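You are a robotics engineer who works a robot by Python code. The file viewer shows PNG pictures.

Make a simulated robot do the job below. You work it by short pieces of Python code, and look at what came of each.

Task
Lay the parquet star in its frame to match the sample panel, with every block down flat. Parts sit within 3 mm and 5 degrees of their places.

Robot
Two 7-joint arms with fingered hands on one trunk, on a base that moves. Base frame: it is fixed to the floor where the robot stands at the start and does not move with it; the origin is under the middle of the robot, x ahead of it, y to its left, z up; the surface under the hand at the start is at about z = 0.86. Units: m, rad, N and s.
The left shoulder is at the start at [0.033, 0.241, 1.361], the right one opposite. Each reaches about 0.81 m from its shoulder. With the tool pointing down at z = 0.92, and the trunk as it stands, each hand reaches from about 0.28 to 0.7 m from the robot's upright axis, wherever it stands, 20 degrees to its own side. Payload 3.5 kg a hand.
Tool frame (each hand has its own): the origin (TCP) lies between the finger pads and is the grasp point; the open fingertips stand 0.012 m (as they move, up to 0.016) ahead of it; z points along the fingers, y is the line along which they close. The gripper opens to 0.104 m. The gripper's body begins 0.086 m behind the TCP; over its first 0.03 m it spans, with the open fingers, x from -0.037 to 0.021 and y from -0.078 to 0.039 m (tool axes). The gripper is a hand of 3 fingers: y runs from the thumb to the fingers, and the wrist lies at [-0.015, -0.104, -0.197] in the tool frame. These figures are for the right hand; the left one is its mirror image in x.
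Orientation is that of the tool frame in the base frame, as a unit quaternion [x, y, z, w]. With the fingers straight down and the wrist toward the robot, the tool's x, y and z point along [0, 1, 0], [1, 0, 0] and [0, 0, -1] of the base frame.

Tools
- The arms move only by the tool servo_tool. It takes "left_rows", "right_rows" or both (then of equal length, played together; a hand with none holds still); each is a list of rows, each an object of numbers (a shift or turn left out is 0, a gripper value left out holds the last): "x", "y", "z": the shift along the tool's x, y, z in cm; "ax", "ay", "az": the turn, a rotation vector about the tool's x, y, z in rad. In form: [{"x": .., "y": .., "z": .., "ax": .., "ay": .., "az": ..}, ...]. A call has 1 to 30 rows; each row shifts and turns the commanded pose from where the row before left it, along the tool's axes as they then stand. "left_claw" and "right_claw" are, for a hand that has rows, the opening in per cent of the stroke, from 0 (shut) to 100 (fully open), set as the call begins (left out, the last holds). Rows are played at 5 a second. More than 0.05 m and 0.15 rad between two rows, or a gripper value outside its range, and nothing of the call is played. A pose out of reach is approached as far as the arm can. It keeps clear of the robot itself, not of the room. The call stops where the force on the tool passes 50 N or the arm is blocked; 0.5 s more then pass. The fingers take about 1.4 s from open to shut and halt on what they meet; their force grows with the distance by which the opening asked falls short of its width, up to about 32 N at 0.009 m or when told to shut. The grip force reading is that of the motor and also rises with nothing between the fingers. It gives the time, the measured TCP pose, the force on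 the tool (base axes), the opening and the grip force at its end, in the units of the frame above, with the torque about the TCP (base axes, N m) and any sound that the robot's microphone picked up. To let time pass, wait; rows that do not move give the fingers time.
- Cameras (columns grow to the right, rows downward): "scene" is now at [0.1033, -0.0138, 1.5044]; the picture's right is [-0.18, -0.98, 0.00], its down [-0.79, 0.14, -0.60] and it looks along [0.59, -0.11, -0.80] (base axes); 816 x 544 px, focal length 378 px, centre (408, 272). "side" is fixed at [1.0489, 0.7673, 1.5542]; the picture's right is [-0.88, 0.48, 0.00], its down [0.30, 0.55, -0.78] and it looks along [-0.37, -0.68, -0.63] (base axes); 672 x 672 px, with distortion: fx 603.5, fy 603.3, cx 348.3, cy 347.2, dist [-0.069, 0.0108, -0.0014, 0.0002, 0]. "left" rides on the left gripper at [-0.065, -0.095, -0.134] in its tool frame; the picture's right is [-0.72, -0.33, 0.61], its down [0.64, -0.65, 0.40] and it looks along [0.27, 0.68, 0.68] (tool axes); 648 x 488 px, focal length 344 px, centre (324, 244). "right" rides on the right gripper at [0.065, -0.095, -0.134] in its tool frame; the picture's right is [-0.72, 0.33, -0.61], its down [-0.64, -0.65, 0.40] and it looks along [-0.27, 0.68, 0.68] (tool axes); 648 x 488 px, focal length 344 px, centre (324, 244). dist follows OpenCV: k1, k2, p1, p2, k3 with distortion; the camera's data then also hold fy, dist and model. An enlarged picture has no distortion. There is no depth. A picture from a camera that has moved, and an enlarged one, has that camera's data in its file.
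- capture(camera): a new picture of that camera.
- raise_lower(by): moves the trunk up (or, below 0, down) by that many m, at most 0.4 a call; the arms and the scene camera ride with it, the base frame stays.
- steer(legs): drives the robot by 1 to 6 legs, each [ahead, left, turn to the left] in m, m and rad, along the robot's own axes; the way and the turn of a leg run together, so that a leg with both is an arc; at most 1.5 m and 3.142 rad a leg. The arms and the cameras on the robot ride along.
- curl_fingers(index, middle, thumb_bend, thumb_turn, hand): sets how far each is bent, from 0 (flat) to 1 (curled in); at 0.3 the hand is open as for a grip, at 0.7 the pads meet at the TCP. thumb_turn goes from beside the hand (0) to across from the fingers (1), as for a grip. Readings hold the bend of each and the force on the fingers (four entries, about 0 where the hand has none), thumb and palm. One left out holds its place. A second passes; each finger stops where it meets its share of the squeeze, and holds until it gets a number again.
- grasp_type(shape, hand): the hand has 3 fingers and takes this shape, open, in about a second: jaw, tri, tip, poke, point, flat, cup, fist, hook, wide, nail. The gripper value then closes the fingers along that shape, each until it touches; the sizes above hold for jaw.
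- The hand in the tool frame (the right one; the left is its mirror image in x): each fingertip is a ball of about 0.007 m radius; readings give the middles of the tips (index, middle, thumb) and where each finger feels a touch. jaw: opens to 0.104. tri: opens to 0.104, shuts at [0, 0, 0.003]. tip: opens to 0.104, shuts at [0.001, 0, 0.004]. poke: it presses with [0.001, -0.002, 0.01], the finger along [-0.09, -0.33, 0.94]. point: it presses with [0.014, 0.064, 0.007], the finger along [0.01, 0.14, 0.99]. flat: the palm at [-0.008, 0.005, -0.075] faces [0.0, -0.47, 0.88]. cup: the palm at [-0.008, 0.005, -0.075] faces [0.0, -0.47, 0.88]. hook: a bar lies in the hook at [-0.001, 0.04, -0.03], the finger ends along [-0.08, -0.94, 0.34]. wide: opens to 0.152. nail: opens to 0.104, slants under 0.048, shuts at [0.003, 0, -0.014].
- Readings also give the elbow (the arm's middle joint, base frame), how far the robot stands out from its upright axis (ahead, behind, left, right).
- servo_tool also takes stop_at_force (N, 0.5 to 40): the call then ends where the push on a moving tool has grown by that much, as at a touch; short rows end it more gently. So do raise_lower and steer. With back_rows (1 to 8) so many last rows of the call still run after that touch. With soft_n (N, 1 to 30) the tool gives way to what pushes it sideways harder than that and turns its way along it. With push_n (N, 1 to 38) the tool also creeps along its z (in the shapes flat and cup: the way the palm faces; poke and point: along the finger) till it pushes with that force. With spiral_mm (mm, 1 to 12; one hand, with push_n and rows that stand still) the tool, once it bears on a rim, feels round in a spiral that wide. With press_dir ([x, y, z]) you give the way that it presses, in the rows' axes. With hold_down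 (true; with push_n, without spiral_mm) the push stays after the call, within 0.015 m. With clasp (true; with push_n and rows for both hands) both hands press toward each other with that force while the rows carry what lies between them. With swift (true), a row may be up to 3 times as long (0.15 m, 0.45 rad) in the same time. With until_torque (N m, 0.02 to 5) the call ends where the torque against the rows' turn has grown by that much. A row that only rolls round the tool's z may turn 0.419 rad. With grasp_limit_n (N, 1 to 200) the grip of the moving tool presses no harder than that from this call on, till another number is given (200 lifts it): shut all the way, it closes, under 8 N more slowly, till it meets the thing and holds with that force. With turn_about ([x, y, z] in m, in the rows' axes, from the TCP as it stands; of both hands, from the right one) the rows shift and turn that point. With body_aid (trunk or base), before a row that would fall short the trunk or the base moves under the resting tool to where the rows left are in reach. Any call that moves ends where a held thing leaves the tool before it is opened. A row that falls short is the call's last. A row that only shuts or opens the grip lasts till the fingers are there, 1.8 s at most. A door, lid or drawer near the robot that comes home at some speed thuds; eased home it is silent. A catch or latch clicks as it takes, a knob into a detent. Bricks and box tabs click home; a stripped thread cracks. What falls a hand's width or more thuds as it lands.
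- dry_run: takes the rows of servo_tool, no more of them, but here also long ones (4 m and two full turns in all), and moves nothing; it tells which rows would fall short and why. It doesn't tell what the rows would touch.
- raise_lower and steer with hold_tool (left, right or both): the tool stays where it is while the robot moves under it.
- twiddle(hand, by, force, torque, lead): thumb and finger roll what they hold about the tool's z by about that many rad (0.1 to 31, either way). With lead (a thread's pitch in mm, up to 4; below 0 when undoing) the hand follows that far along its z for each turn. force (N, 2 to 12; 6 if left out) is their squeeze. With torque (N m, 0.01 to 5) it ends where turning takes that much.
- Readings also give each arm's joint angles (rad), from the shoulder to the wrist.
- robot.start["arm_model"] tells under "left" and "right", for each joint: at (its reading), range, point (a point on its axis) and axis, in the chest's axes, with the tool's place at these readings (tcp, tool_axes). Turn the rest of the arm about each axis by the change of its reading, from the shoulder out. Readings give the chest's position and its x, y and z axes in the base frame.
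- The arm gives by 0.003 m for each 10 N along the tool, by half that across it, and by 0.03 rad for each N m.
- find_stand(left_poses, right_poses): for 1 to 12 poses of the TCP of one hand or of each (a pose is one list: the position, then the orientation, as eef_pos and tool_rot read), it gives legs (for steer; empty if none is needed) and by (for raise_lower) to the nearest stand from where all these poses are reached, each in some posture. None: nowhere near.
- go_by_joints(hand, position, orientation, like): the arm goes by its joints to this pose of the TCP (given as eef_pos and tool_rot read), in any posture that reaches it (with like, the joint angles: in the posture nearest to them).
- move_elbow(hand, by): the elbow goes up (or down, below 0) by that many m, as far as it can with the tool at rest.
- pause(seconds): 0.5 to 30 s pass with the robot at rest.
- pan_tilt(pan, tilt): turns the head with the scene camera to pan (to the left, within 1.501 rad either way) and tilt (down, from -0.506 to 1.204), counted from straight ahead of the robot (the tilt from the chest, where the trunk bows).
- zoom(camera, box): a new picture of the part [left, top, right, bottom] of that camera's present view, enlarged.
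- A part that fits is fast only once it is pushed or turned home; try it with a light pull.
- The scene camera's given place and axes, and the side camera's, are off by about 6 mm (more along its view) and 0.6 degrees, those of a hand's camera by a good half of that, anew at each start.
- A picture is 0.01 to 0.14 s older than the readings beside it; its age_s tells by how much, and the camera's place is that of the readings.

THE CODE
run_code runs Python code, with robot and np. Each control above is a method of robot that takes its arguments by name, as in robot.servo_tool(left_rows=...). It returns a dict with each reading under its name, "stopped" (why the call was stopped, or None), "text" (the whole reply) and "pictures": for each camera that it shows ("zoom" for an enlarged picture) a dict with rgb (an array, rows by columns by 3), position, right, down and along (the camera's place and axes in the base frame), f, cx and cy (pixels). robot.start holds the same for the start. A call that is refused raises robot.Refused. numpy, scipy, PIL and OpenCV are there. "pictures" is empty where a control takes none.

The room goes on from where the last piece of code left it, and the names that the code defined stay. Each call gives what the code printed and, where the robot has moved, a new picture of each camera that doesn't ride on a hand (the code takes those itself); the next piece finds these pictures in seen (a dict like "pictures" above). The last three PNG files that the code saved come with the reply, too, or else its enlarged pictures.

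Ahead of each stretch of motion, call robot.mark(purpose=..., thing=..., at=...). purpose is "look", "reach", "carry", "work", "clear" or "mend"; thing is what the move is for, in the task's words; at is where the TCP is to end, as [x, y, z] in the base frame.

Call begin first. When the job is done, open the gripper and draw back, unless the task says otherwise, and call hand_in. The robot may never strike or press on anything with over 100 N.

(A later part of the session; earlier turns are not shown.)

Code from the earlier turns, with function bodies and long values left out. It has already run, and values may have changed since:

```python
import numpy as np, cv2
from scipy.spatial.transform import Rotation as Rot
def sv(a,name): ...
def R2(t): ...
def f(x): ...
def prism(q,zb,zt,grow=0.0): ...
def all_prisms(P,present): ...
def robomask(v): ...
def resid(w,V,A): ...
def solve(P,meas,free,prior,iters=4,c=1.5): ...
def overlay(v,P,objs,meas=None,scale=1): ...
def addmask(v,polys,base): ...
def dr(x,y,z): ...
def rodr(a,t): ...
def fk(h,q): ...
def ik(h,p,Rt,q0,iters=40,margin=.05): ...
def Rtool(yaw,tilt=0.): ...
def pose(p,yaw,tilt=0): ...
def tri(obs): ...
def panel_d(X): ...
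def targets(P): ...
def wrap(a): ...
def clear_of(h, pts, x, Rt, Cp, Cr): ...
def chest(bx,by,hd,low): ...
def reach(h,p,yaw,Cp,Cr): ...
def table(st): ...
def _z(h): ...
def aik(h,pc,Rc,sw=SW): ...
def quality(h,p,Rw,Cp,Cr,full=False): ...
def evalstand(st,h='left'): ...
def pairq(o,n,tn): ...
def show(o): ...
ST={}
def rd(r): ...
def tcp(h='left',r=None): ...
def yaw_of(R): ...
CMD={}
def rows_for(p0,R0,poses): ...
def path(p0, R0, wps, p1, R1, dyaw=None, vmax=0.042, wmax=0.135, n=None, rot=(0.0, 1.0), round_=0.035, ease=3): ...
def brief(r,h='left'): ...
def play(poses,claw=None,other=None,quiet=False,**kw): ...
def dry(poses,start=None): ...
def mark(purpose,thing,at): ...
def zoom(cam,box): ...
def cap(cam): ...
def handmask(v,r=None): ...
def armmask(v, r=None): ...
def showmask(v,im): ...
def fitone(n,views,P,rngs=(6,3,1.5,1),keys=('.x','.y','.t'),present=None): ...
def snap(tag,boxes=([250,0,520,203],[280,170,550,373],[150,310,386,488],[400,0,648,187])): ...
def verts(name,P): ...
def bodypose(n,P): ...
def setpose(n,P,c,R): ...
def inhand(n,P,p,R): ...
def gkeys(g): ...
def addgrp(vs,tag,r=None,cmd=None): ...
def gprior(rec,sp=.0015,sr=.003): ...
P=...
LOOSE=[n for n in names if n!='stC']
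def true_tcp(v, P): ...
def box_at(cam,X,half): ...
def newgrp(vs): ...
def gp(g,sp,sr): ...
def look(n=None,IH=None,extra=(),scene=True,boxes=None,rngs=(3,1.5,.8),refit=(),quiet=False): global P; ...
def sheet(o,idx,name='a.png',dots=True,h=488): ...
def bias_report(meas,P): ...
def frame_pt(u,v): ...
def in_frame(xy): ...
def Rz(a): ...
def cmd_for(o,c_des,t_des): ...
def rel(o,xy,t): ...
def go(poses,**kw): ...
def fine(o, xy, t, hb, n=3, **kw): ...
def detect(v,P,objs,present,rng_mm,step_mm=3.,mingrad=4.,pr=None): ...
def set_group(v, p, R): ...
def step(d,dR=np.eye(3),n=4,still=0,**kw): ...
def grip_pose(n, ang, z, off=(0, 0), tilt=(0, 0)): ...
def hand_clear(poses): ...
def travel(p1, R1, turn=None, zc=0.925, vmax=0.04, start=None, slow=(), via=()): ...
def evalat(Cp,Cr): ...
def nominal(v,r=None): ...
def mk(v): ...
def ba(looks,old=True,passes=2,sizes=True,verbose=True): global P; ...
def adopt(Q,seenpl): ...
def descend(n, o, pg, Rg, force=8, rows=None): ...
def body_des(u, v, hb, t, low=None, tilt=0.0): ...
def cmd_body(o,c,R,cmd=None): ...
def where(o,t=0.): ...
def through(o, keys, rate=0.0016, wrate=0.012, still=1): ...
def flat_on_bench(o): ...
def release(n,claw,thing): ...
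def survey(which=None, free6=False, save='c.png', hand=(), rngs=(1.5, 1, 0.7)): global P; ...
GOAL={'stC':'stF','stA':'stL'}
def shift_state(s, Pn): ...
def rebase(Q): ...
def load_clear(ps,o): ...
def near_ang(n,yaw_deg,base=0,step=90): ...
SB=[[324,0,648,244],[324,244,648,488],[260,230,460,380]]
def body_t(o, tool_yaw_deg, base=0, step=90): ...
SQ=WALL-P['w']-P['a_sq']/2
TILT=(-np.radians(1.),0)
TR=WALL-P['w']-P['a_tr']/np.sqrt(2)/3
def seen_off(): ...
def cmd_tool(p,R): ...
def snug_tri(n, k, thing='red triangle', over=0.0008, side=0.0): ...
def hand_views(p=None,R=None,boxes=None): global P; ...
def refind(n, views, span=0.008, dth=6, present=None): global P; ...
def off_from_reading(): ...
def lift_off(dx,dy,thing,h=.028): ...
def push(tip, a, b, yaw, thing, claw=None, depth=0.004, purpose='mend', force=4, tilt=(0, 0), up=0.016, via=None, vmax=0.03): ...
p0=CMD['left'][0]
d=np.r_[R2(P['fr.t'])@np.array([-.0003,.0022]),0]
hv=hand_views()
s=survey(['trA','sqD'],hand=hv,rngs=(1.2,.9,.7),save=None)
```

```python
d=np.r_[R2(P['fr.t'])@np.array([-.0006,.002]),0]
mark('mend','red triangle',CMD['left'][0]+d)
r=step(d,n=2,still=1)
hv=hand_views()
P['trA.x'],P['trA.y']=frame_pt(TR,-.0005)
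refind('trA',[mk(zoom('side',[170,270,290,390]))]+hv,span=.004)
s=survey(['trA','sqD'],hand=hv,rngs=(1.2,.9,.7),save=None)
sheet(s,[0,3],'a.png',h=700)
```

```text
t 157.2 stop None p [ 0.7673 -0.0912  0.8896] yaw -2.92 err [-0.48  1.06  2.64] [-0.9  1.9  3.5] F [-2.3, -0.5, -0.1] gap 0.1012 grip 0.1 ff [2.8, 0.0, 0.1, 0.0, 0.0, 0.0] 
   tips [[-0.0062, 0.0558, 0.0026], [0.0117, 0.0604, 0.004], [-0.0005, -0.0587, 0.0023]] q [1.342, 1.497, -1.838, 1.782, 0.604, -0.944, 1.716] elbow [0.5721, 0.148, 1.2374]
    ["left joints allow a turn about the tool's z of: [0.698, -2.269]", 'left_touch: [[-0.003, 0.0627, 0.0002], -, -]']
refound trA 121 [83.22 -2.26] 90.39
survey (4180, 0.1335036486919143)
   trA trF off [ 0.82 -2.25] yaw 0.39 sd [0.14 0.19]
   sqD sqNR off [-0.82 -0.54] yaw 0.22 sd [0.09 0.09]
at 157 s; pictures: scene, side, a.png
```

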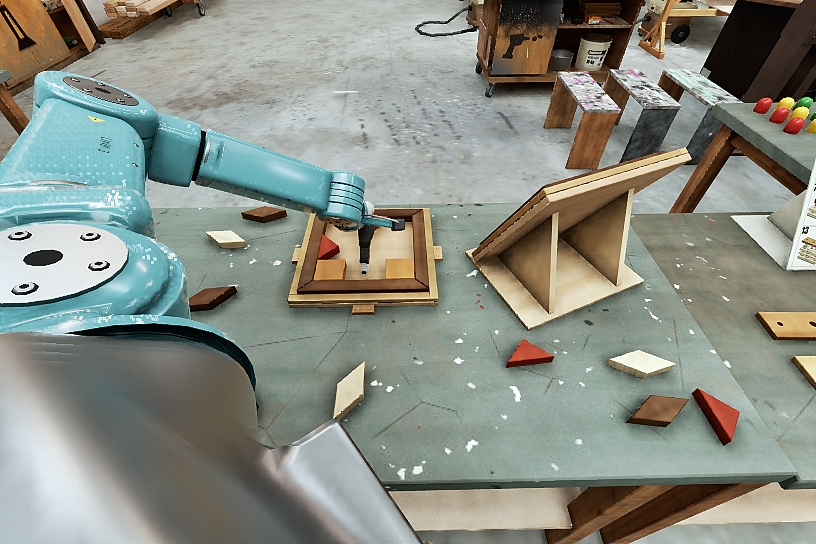

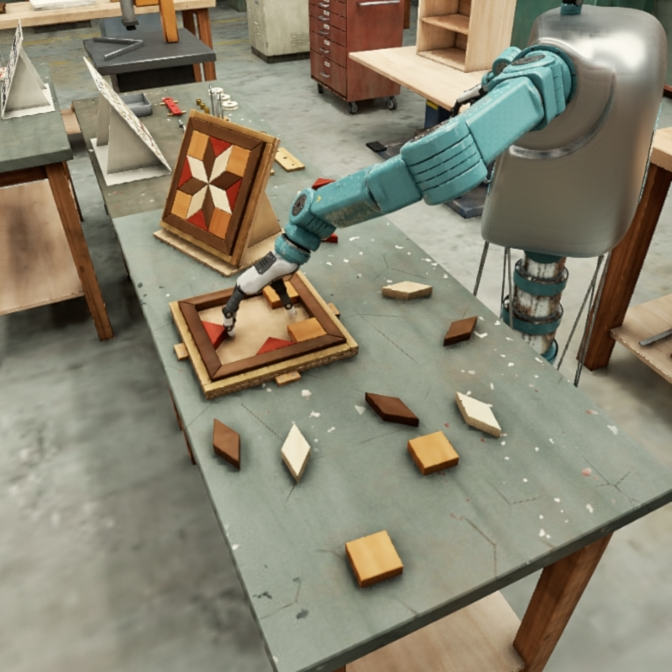

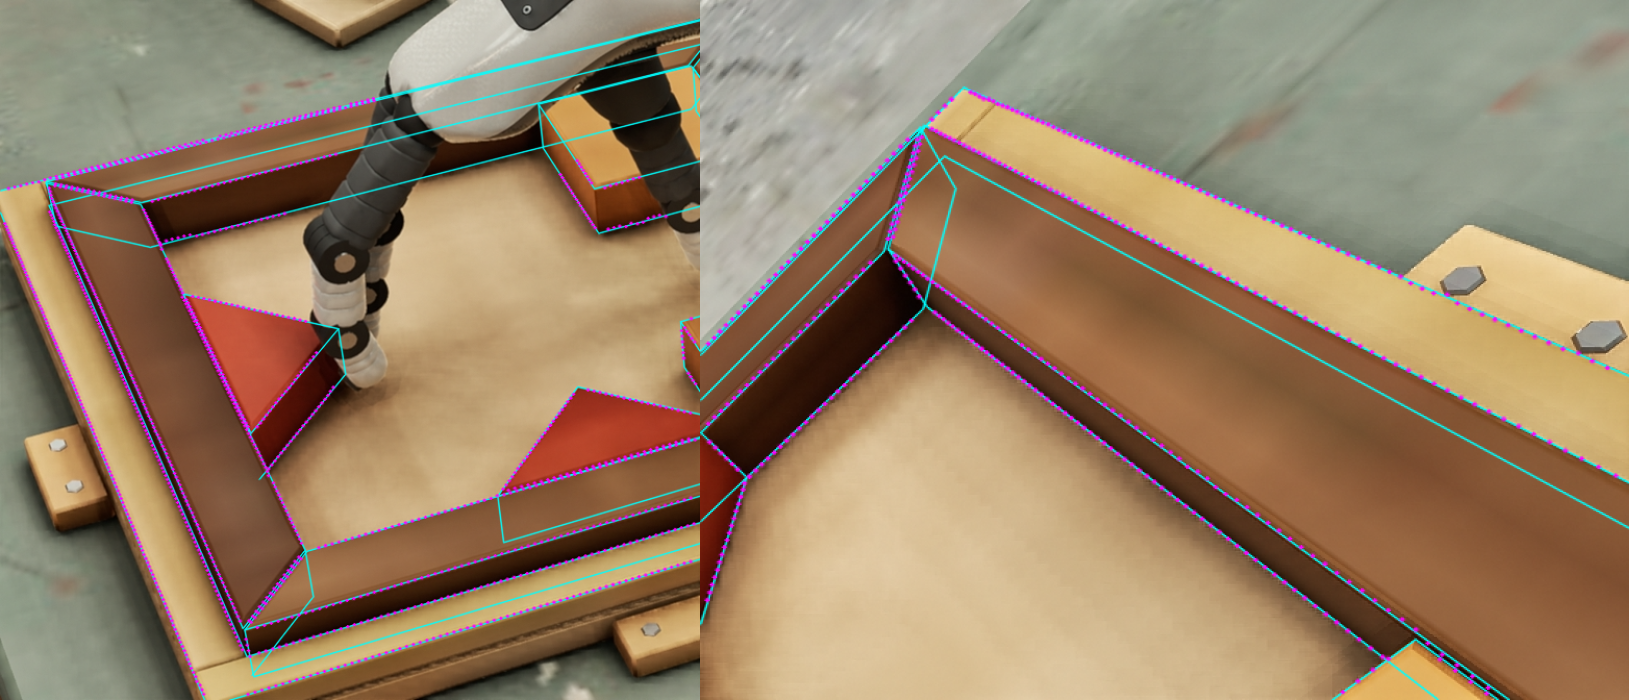

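```python
src='''
def tip_path(tip,pts,yaws,depth=.003,tilt=(0,0),rate=.006):
    # fingertip (tool coordinates) along frame points, at one height; yaws in frame degrees
    zt=P['z0']+P['hf']+P['h']; pts=np.array(pts,float); L=np.r_[0,np.cumsum(np.linalg.norm(np.diff(pts,axis=0),axis=1))]
    n=int(np.ceil(L[-1]/rate)); out=[]
    for s in np.linspace(0,L[-1],n+1)[1:]:
        q=[np.interp(s,L,pts[:,i]) for i in(0,1)]; R=Rtool(P['fr.t']+np.radians(np.interp(s,L,yaws)))@Rot.from_rotvec([tilt[0],tilt[1],0]).as_matrix()
        out.append(cmd_tool(np.r_[frame_pt(*q),zt-depth]-R@np.array(tip),R))
    return out
def tip_at(tip):
    p,R=tcp(); x=p+R@np.array(tip); return np.r_[in_frame(x),x[2]-P['z0']-P['hf']-P['h']]
'''
open('lib21.py','w').write(src); exec(src)
MT=np.array([.0112,.059,.004]); cur=tip_at(MT); print(cur*1000)
ST['off']=(np.array([.0003,.0,.0024]),np.eye(3))
tl=(np.radians(-1),0)
ps=tip_path(MT,[cur[:2],(.045,.007),(.044,-.008),(.051,-.021),(.063,-.031),(.0705,-.0335)],[0,0,-2,-5,-8,-9],tilt=tl,rate=.008)
ps+=tip_path(MT,[(.0705,-.0335),(.071,-.0255)],[-9,-9],tilt=tl,rate=.0017); ps+=[ps[-1]]
for p,R in ps: print(np.round(in_frame(p+R@np.array([-.0005,-.0587,0]))*1000),end=' ')
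mark('mend','red triangle',ps[-1][0])
r=go(ps,stop_at_force=4)
print(tip_at(MT)*1000)
hv=hand_views()
refind('trA',[mk(zoom('side',[170,270,290,390]))]+hv,span=.004)
s=survey(['trA','sqD'],hand=hv,rngs=(1.2,.9,.7),save=None)
sheet(s,[0,3],'a.png',h=700)
```

```text
[53.05419101 12.75056302 -3.37223274]
[-71.  -4.] [-74.  -9.] [-74. -15.] [-71. -19.] [-68. -22.] [-62. -24.] [-56. -26.] [-48. -27.] [-48. -25.] [-48. -23.] [-48. -22.] [-48. -20.] [-47. -19.] [-47. -19.] t 161.0 stop None p [ 0.7851 -0.1194  0.8885] yaw -11.77 err [2.81 1.35 1.05] [ 0.3 -1.1  6.1] F [-0.1, -0.3, 0.7] gap 0.1011 grip 0.1 ff [0.0, 0.2, 0.0, 0.0, 0.0, 0.0] 
   tips [[-0.0063, 0.0586, 0.003], [0.0118, 0.0589, 0.0043], [-0.0005, -0.0587, 0.0023]] q [1.391, 1.431, -1.878, 1.67, 0.651, -0.815, 1.555] elbow [0.5772, 0.1271, 1.233]
    ["left joints allow a turn about the tool's z of: [0.524, -2.094]"]
[ 73.42171579 -23.65232969  -4.28746314]
refound trA 111 [83.19  2.84] 90.25
survey (4145, 0.14414719840683565)
   trA trF off [0.8  2.83] yaw 0.25 sd [0.15 0.21]
   sqD sqNR off [-0.74 -0.46] yaw 0.31 sd [0.08 0.09]
at 161 s; pictures: scene, side, a.png
```

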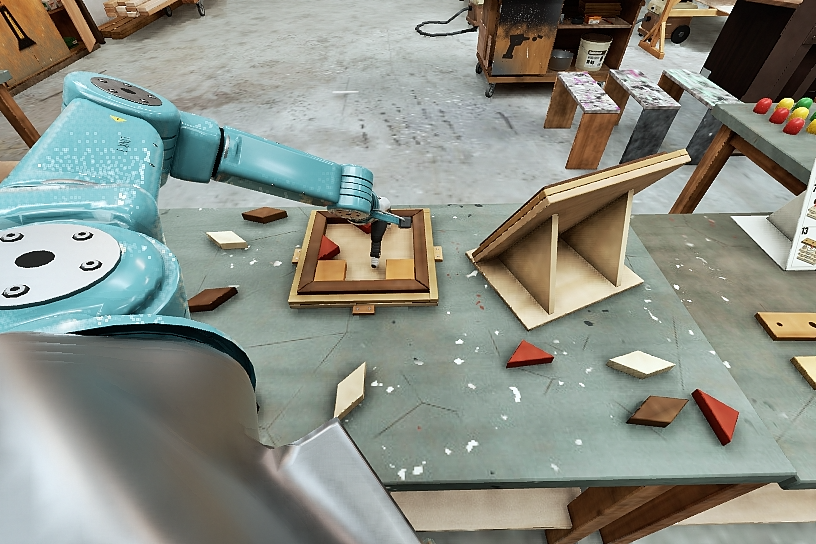

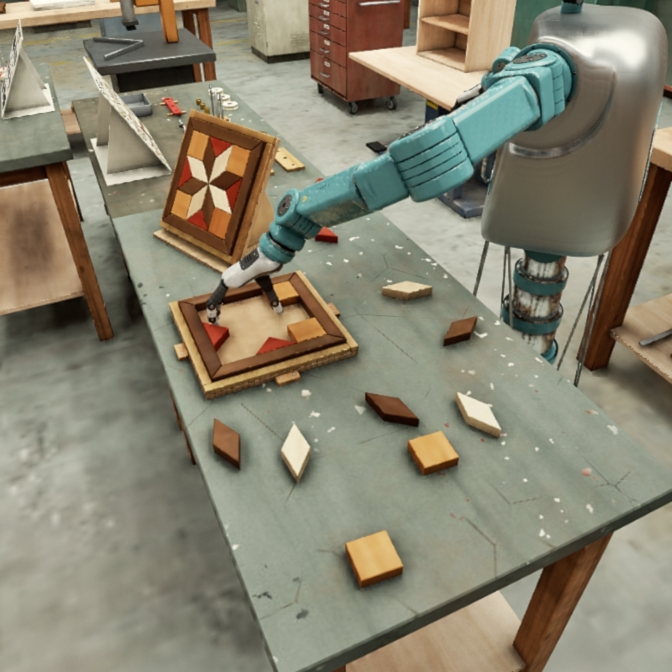

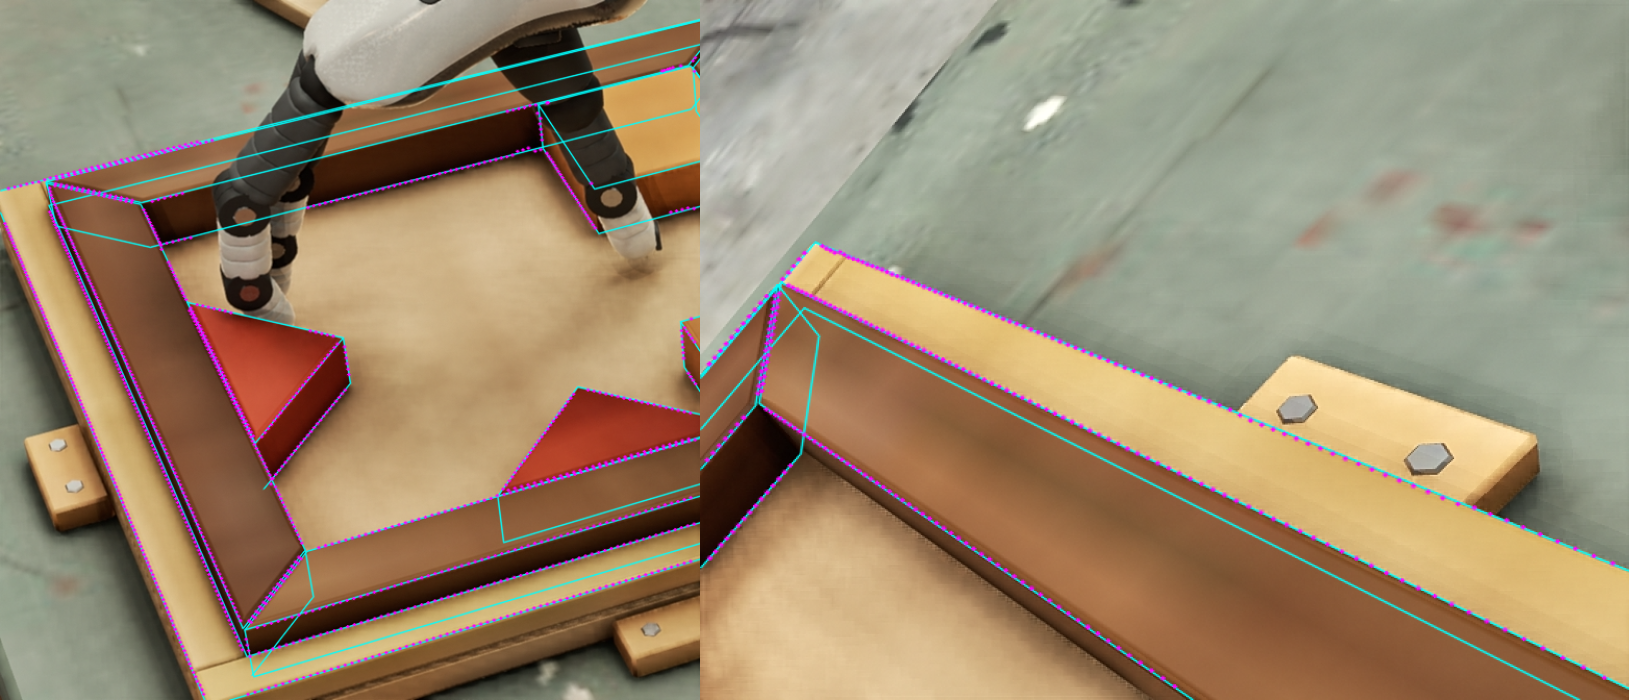

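```python
IT=np.array([-.0062,.0585,.003])
ST['off']=(np.array([.0008,.0005,.002]),np.eye(3))
R1=Rtool(P['fr.t']+np.radians(9))@Rot.from_rotvec([tl[0],0,0]).as_matrix(); zt=P['z0']+P['hf']+P['h']
pb,Rb=cmd_tool(np.r_[frame_pt(.0705,.0335),zt-.003]-R1@IT,R1); p0,R0=CMD['left']
mark('mend','red triangle',pb+[0,-.009,0])
ps=path(p0,R0,[p0+[-.004,-.004,.002],p0+[-.004,-.003,.021],pb+[0,0,.021]],pb,Rb,vmax=.014,round_=.007,rot=(.2,.78),ease=3)
print(len(ps))
r=go(ps+[ps[-1]],stop_at_force=4)
t=tip_at(IT); print(t*1000,'gap along v',(t[1]-t[0]+.0468-.00283)*1000)
hv=hand_views()
s=survey(['trA'],hand=hv,rngs=(1.2,.9,.7),save=None)
sheet(s,[0,3],'a.png',h=700)
```

```text
10
t 165.3 stop None p [ 0.7884 -0.0626  0.8885] yaw 6.33 err [2.67 0.99 1.64] [-5.1 -1.2  7.6] F [-0.3, -0.2, 0.0] gap 0.1011 grip 0.0 ff [0.0, 0.1, 0.0, 0.1, 0.1, 0.0] 
   tips [[-0.0063, 0.0586, 0.003], [0.0118, 0.0589, 0.0043], [-0.0005, -0.0587, 0.0023]] q [1.349, 1.499, -1.85, 1.707, 0.651, -0.976, 1.784] elbow [0.5693, 0.1482, 1.241]
    ["left joints allow a turn about the tool's z of: [0.698, -1.92]"]
[72.32285385 34.52689795 -3.28754165] gap along v 6.174044099534453
survey (4164, 0.14157053218503723)
   trA trF off [0.67 3.1 ] yaw 0.21 sd [0.12 0.15]
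at 165 s; pictures: scene, side, a.png
```

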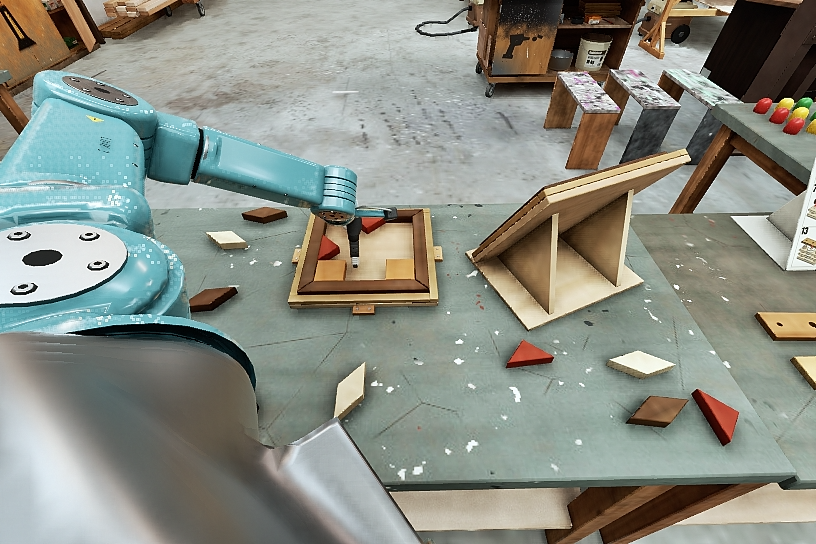

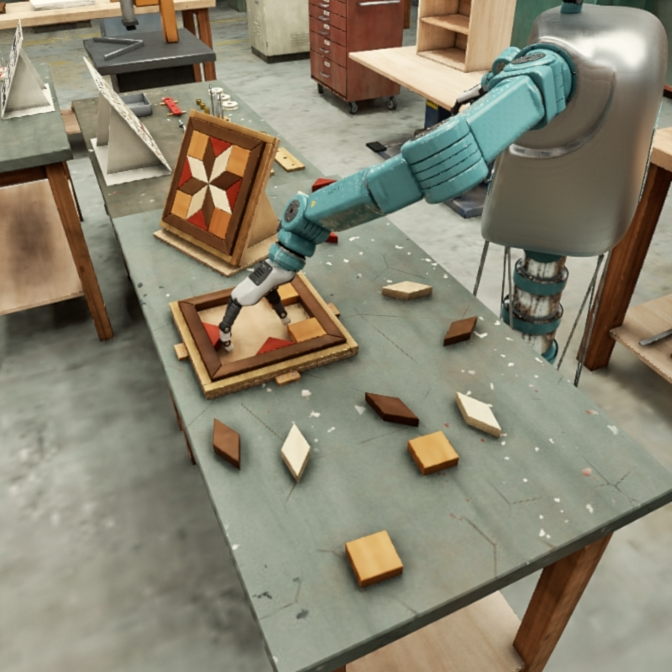

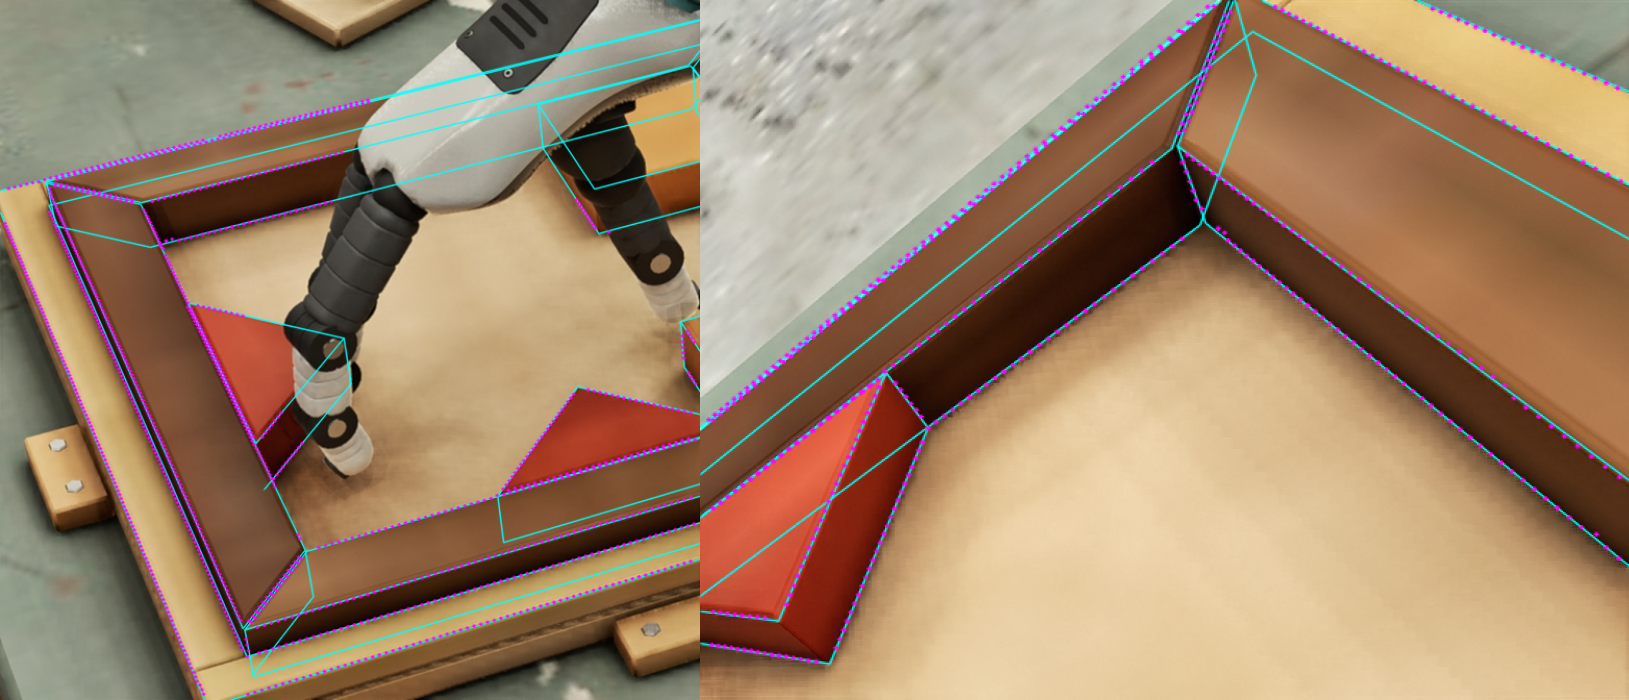

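```python
def fstep(du,dv,dz=0.,rate=.0013,**kw):
    d=np.r_[R2(P['fr.t'])@np.array([du,dv]),dz]; return step(d,n=max(1,int(np.ceil(np.linalg.norm(d)/rate))),**kw)
def meas(n,dv=0.,du=0.):
    P[n+'.x'],P[n+'.y']=np.array([P[n+'.x'],P[n+'.y']])+R2(P['fr.t'])@np.array([du,dv])
    ST['moved']=n; hv=hand_views(); refind(n,hv+[mk(zoom('side',box_at('side',bodypose(n,P)[0],57)))],span=.004); return hv
r=fstep(0,-.0075,still=1,quiet=True); print(tip_at(IT)*1000,r['left_finger forces'])
hv=meas('trA',-.0012)
v=in_frame([P['trA.x'],P['trA.y']])[1]
if v>.0007:
    r=fstep(0,-min(v-.0001,.002),rate=.0007,still=1,quiet=True); print(tip_at(IT)*1000,r['left_finger forces'])
    hv=meas('trA',-v*.7)
s=survey(['trA'],hand=hv,rngs=(1.2,.9,.7),save=None)
sheet(s,[0,3],'a.png',h=700)
```

```text
[70.76074668 26.429996   -2.98754165] [0.1, 0.1, 0.1, 0.1, 0.0, 0.0]
refound trA 166 [83.08  2.34] 90.48
[70.98564257 24.13883432 -3.68754165] [0.3, 0.1, 0.0, 0.0, 0.0, 0.0]
refound trA 166 [83.13  0.38] 90.29
survey (4226, 0.13944235482907655)
   trA trF off [0.73 0.52] yaw 0.13 sd [0.12 0.15]
at 168 s; pictures: scene, side, a.png
```

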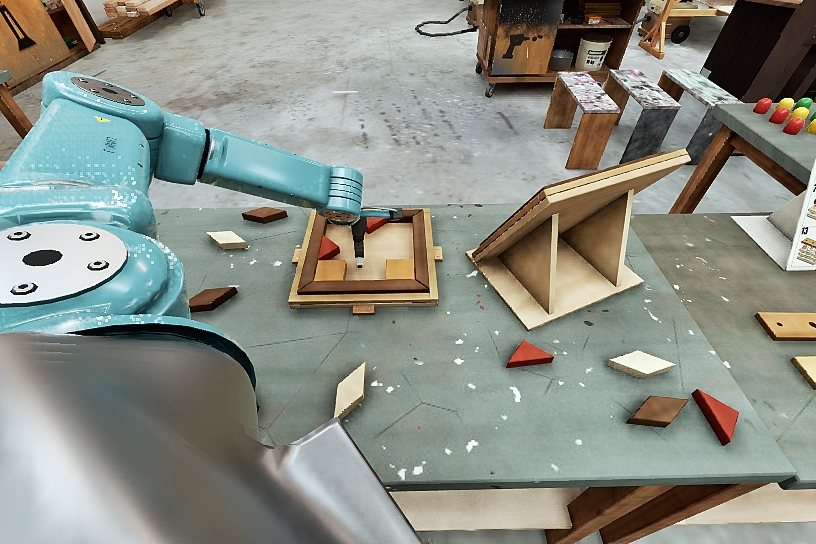

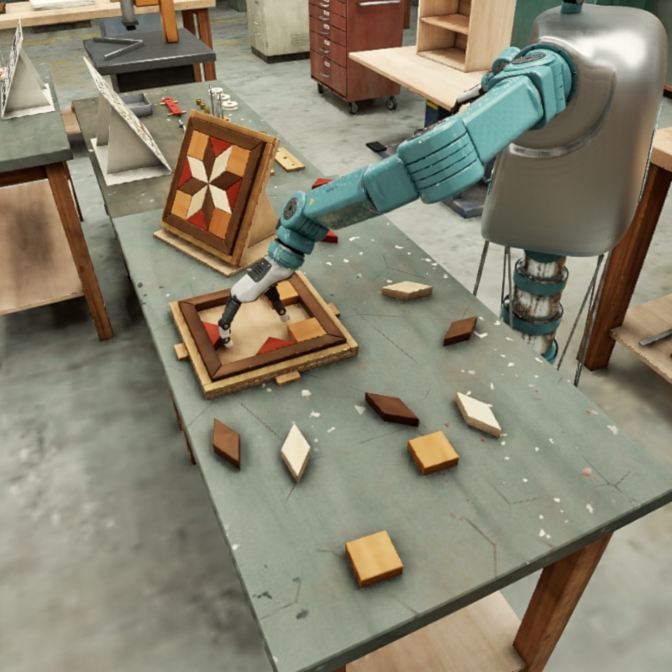

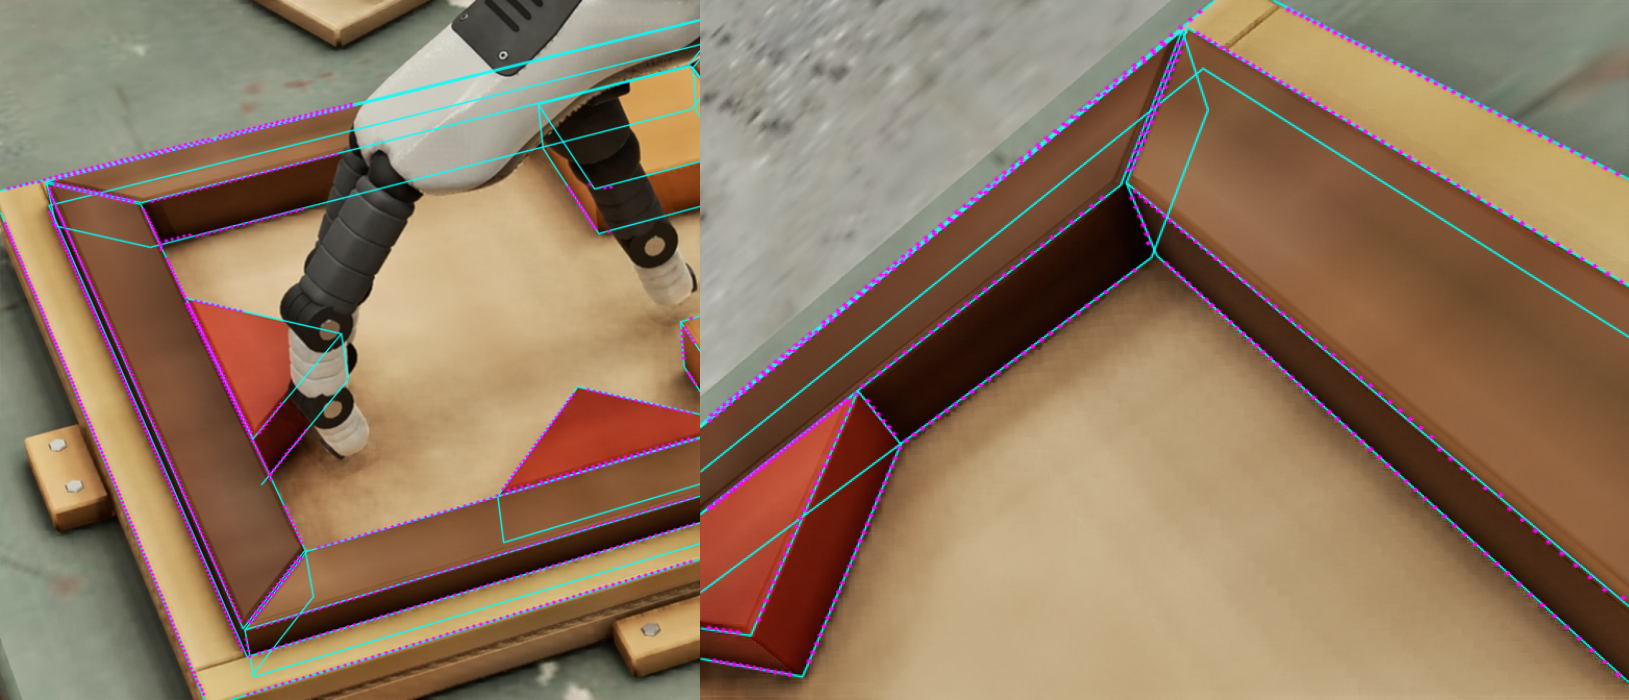

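```python
src='''
def fstep(du,dv,dz=0.,rate=.0013,**kw):
    d=np.r_[R2(P['fr.t'])@np.array([du,dv]),dz]; return step(d,n=max(1,int(np.ceil(np.linalg.norm(d)/rate))),**kw)
def reach(n,pg,Rg,thing,claw,back=None,turn=None,zc=.925,via=(),up=.02,run=True,**kw):
    pre=[]; st=CMD['left']
    if back is not None:
        d=np.r_[R2(P['fr.t'])@np.array(back,float),0]; pre=[(st[0]+d*.8+[0,0,.001],st[1]),(st[0]+d*1.1+[0,0,.008],st[1])]; st=pre[-1]
    ps=pre+travel(pg+[0,0,up],Rg,turn=turn,zc=zc,via=via,start=st,**kw); print('rows',len(ps),'panel',round(hand_clear(ps),3))
    if not run: print(dry(ps)); return ps
    mark('reach',thing,pg)
    if back is not None:
        txt=dry(ps)
        if not txt.startswith('every row'): print('NOT RUN:',txt); return None
    r=go(ps,claw=claw)
    if r is None: return None
    x0=np.array([P[n+'.x'],P[n+'.y'],P[n+'.t']])
    o=look(None,boxes=SB+[[140,320,364,488]],refit=[n]); print('piece moved by',np.round((np.array([P[n+'.x'],P[n+'.y'],P[n+'.t']])-x0)*[1000,1000,57.3],2))
    return o
'''
open('lib22.py','w').write(src); exec(src)
ST['moved']=None
n='sqB'; pg,Rg=grip_pose(n,near_ang(n,-7),.8747,tilt=TILT); print(pg,np.degrees(yaw_of(Rg)))
o=reach(n,pg,Rg,'square block',67+33*0,back=(-.002,.005),run=False)
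```

```text
[0.66343727 0.30871077 0.87821692] -7.538850825849429
rows 18 panel 0.138
every row is in reach
left fingertips at the last pose, as now bent (base frame): [[0.72, 0.296, 0.897], [0.723, 0.312, 0.896], [0.605, 0.316, 0.896]]
at 168 s; pictures: scene, side
```

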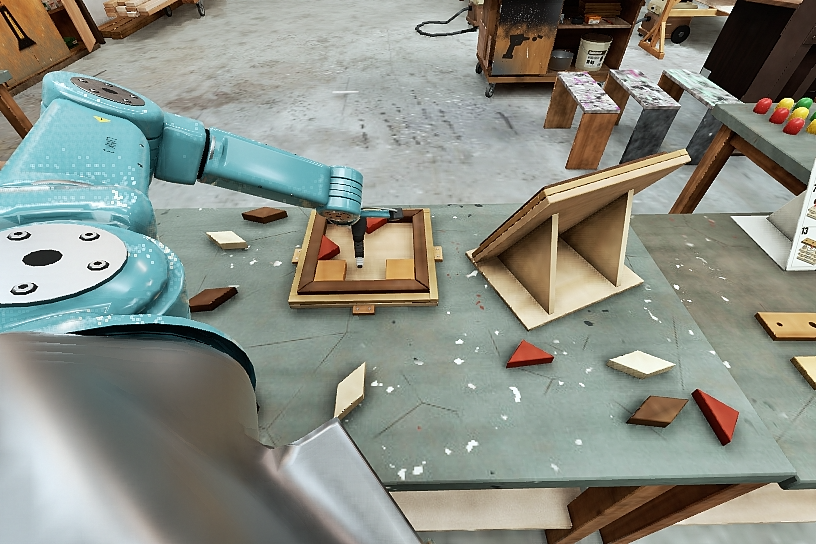

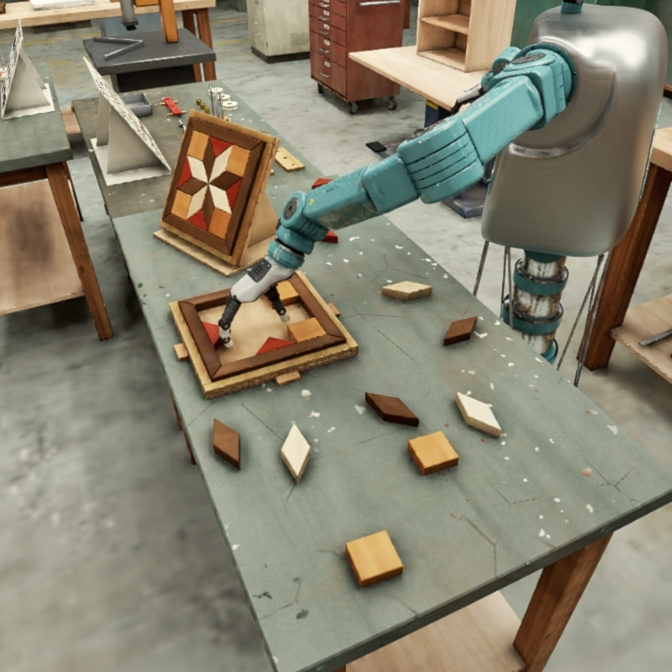

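```python
o=reach(n,pg,Rg,'square block',67,back=(-.002,.005))
pg,Rg=grip_pose(n,near_ang(n,-7),.8747,tilt=TILT)
r=descend(n,o,pg,Rg)
if r:
    LOOSE.remove(n); GOAL[n]='sqFR'
    o=look(n,scene=False,boxes=SB); flat_on_bench(o)
sheet(o,[0,1,2,3],'a.png',h=400)
```

```text
rows 18 panel 0.138
t 171.7 stop None p [0.6642 0.307  0.8983] yaw -7.38 err [ 0.76 -1.71  0.08] [-3.2 -0.8  2.7] F [0.0, 0.2, -0.5] gap 0.0718 grip 0.1 ff [0.1, 0.1, 0.0, 0.1, 0.0, 0.0] 
   tips [[-0.0063, 0.0418, 0.004], [0.0118, 0.0416, 0.0044], [0.0008, -0.0435, 0.0029]] q [1.3, 2.332, -2.272, 1.595, 0.545, 0.12, 1.258] elbow [0.3871, 0.3035, 1.3104]
    ["left joints allow a turn about the tool's z of: [1.571, -3.491]"]
fit (2043, 0.1437168273725675) tcp seen [0.6636 0.3075 0.898 ] seen-read [-0.6  0.5 -0.3] seen-cmd [ 0.14 -1.23 -0.2 ] [-3.  -0.4  3.2] sd [1.06 1.44 0.98 0.3  0.26 0.21]
piece moved by [ 0.02 -0.03  0.09]
correction mm [ -0.4   1.4 -19.9] [ 3.   0.4 -1.6]
at grip pose, off by [-1.1  1.5  1.1] None [0.0, 0.0, 0.1, 0.1, 0.0, 0.0]
t 175.1 stop None p [0.6616 0.3106 0.8775] yaw -7.38 err [-1.4   0.45  0.31] [-7.7 -2.5  4.3] F [0.1, 0.3, 0.8] gap 0.0504 grip 8.5 ff [4.6, 3.4, 0.1, 0.0, 8.0, 0.0] 
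   tips [[-0.0057, 0.0297, 0.0047], [0.0114, 0.0301, 0.0036], [0.0005, -0.0358, 0.0025]] q [1.395, 2.314, -2.344, 1.541, 0.536, 0.12, 1.232] elbow [0.3904, 0.3031, 1.2881]
    ["left joints allow a turn about the tool's z of: [1.396, -3.316]", 'left_touch: [[-0.0058, 0.0253, 0.0032], [0.0115, 0.0244, 0.0037], [-0.0005, -0.0311, 0.0029]]']
fit (550, 0.10553740463529113) tcp seen [0.6634 0.3102 0.8767] seen-read [ 1.8 -0.4 -0.8] seen-cmd [ 0.41  0.09 -0.5 ] [-7.9 -2.1  4.8] sd [1.22 1.53 1.42 0.29 0.28 0.26]
  held [0.6608 0.3105 0.8691] yaw -96.85 tilt 0.82 0.67 in hand [-0.03 -2.82  7.58] sd [0.13 0.13 0.18 3.65 4.9  5.63] {'left': (207, 0.05), 'side': (97, 0.14), 'scene': (1, 0.0)}
at 175 s; pictures: scene, side, a.png
```

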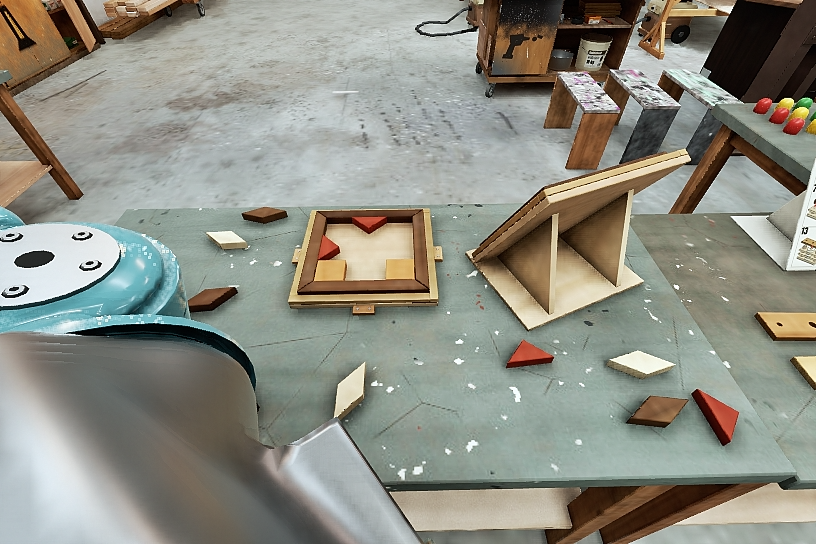

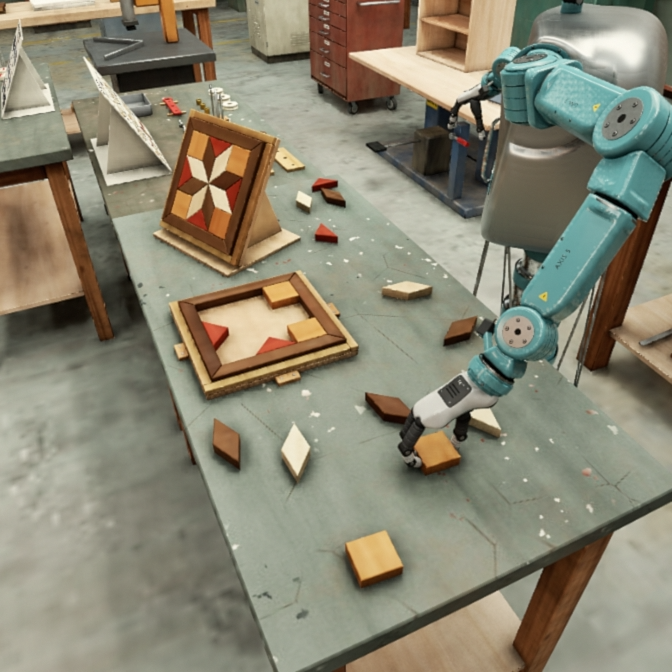

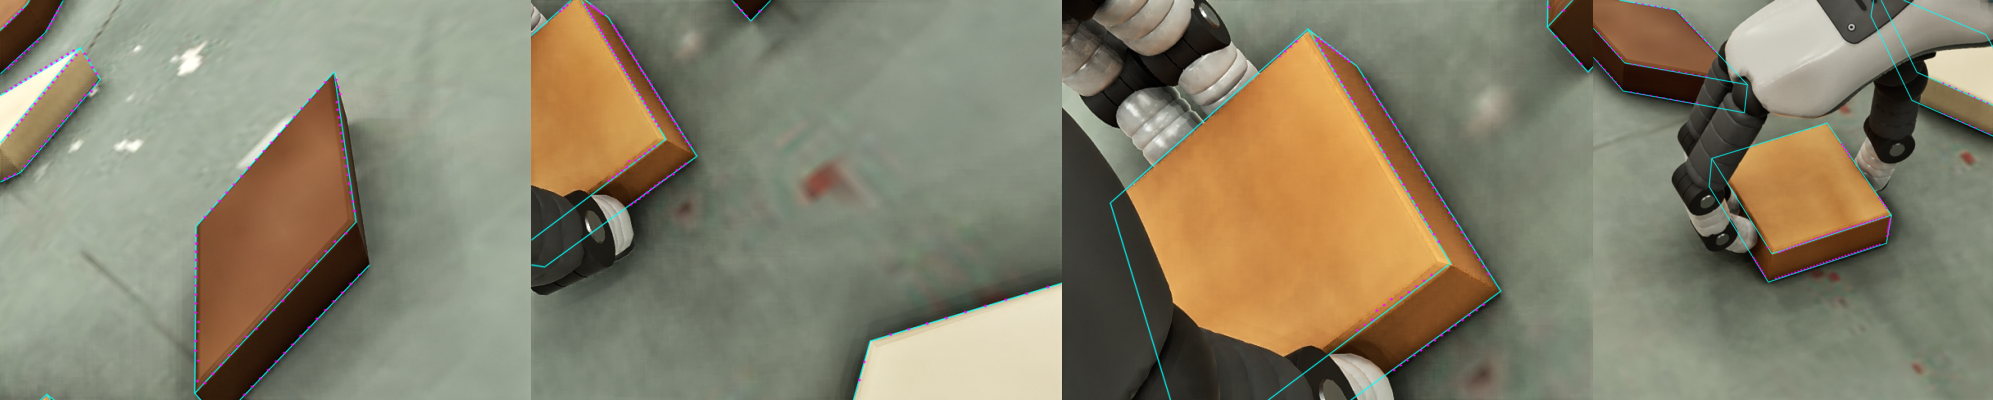

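```python
tb=body_t(o,-3); print(np.degrees(tb))
c,R=body_des(SQ-.005,-SQ+.003,.0215,tb)
p1,R1=cmd_body(o,c,R); p1=p1+(o['p']-o['cmd'][0])-np.array([.001,-.0005,.0015])
ps=travel(p1,R1,zc=.922); print(len(ps),hand_clear(ps),p1)
mark('carry','square block',p1+[.005,-.003,-.006])
r=go(ps)
o=look(n,IH=o['IH'],boxes=SB,rngs=(3,1.5,.8),tie=.001); where(o,tb)
sheet(o,[0,1,2,3],'a.png',h=400)
```

```text
-90.0
18 0.058990894335081784 [ 0.83492487 -0.16159203  0.90867992]
t 178.9 stop None p [ 0.8373 -0.1616  0.91  ] yaw -3.89 err [ 2.38 -0.01  1.32] [-2.4 -3.   0.2] F [0.5, 0.9, -0.4] gap 0.05 grip 7.9 ff [4.7, 3.4, 0.0, 0.1, 8.1, 0.0] 
   tips [[-0.0057, 0.0297, 0.0047], [0.0114, 0.0301, 0.0036], [0.0005, -0.0358, 0.0025]] q [1.4, 1.25, -1.756, 1.396, 0.819, -0.915, 1.456] elbow [0.5958, 0.0759, 1.2249]
    ["left joints allow a turn about the tool's z of: [0.524, -1.222]", 'left_touch: [[-0.0067, 0.0243, 0.0039], [0.0106, 0.0252, 0.0039], [0.0, -0.0314, 0.0027]]']
fit (2646, 0.15535671359229059) tcp seen [ 0.8359 -0.1608  0.9104] seen-read [-1.4  0.8  0.4] seen-cmd [0.99 0.79 1.7 ] [-2.7 -2.2 -0.4] sd [1.51 1.59 1.45 0.32 0.33 0.42]
  held [ 0.8335 -0.1604  0.902 ] yaw -93.59 tilt -0.09 1.73 in hand [ 0.19 -2.59  8.35] sd [0.22 0.07 0.12 3.03 3.37 4.35] {'left': (208, 0.1), 'side': (87, 0.21), 'scene': (138, 0.17)}
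  in frame u,v mm [ 63.9  -64.19] yaw -0.47 bottom corners [(91.2, -92.2, 20.4), (91.6, -36.7, 20.2), (36.1, -36.2, 21.8), (35.7, -91.8, 22.0)]
at 179 s; pictures: scene, side, a.png
```

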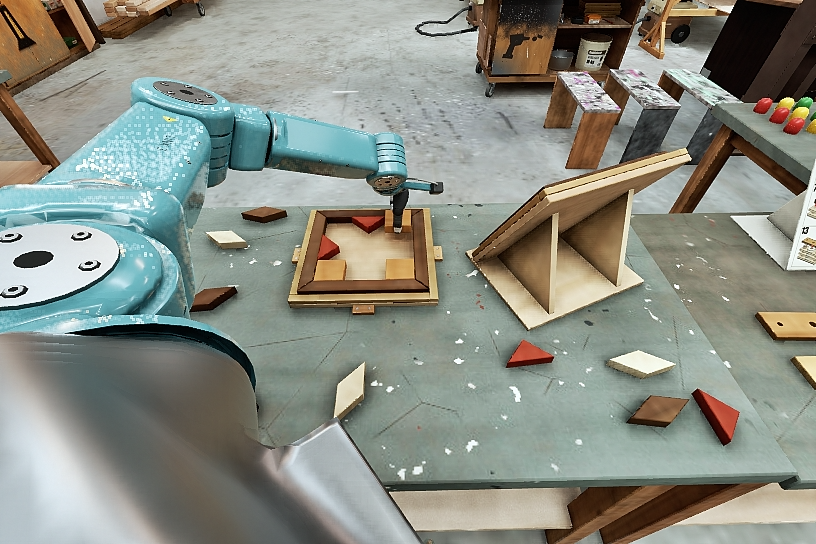

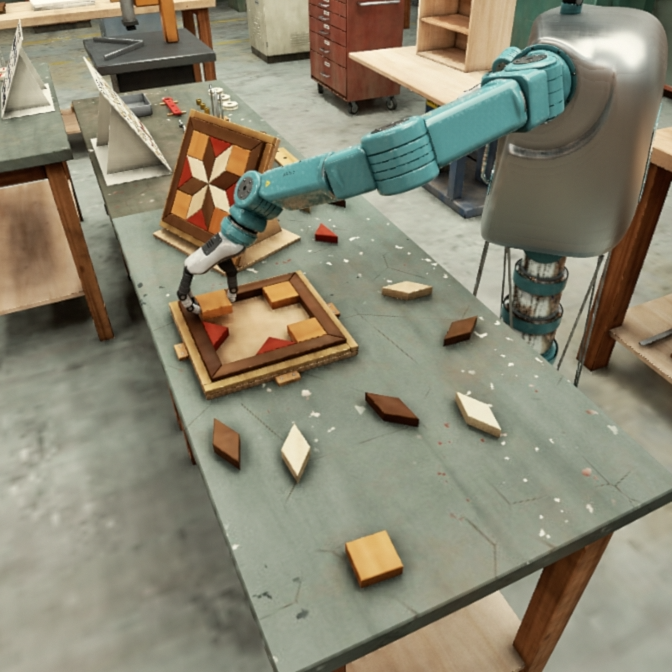

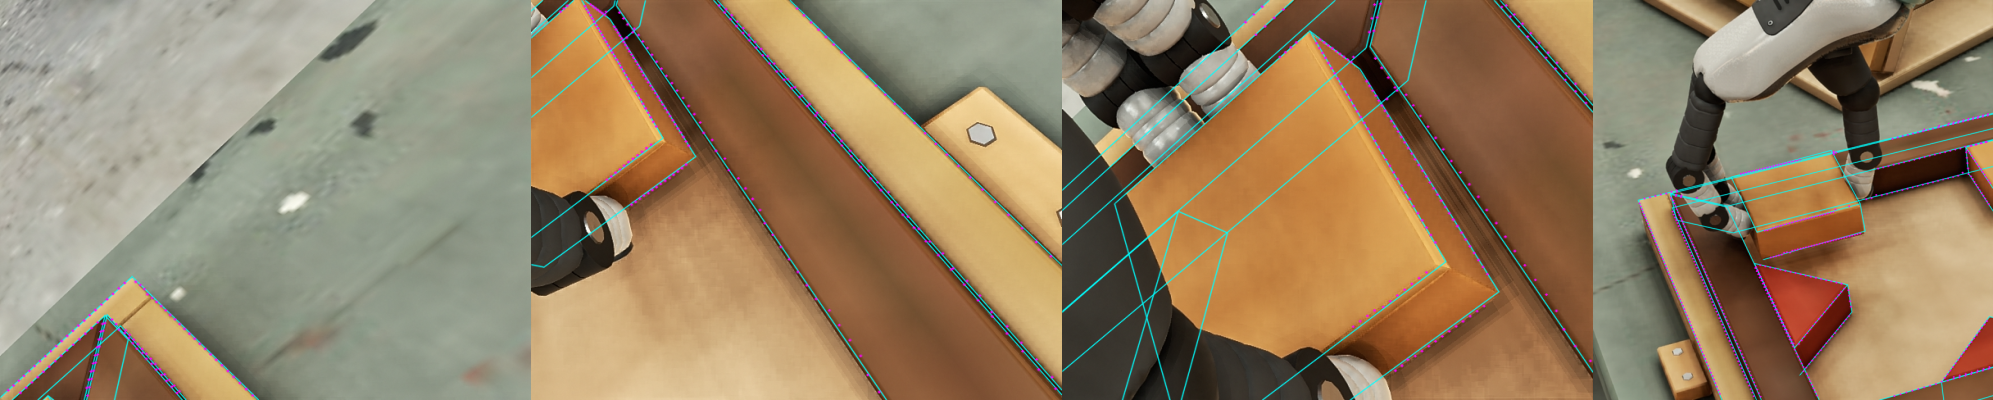

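```python
tq=np.radians(1.5)
keys=[body_des(SQ-.0045,-SQ+.002,.0155,tb,(1,0),tq),body_des(SQ+.0002,-SQ+.0002,.0148,tb,(1,0),tq)]
ps=through(o,keys,rate=.0014); print(len(ps))
r=go(ps,stop_at_force=5)
o=look(n,prev=o,boxes=SB,tie=.0005); where(o,tb)
sheet(o,[1,2,3],'a.png',h=480)
```

```text
10
t 181.1 stop None p [ 0.8408 -0.1663  0.9047] yaw -3.49 err [ 1.1  -0.07  2.3 ] [-5.8  1.  -0.9] F [-0.9, 1.6, -0.2] gap 0.0497 grip 8.4 ff [4.1, 3.1, 0.0, 0.1, 8.0, 0.0] 
   tips [[-0.0051, 0.029, 0.005], [0.0114, 0.0301, 0.0036], [0.0005, -0.0358, 0.0025]] q [1.386, 1.22, -1.754, 1.351, 0.826, -0.902, 1.454] elbow [0.5985, 0.0672, 1.2222]
    ["left joints allow a turn about the tool's z of: [0.524, -1.222]", 'left_touch: [[-0.0056, 0.025, 0.0036], [0.0112, 0.0242, 0.0044], [0.0003, -0.0308, 0.0025]]']
fit (2617, 0.15473548862061898) tcp seen [ 0.8403 -0.1649  0.9043] seen-read [-0.5  1.4 -0.4] seen-cmd [0.62 1.34 1.87] [-5.3  2.4 -0.5] sd [1.52 1.61 1.44 0.31 0.31 0.32]
  held [ 0.8376 -0.1647  0.8956] yaw -93.00 tilt 0.30 0.52 in hand [ 0.02 -2.84  8.59] sd [0.14 0.07 0.09 2.99 3.11 3.93] {'left': (143, 0.1), 'side': (116, 0.16), 'scene': (136, 0.15)}
  in frame u,v mm [ 68.27 -68.21] yaw 0.11 bottom corners [(96.0, -95.9, 14.3), (95.9, -40.3, 14.6), (40.4, -40.5, 15.1), (40.5, -96.0, 14.9)]
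at 181 s; pictures: scene, side, a.png
```

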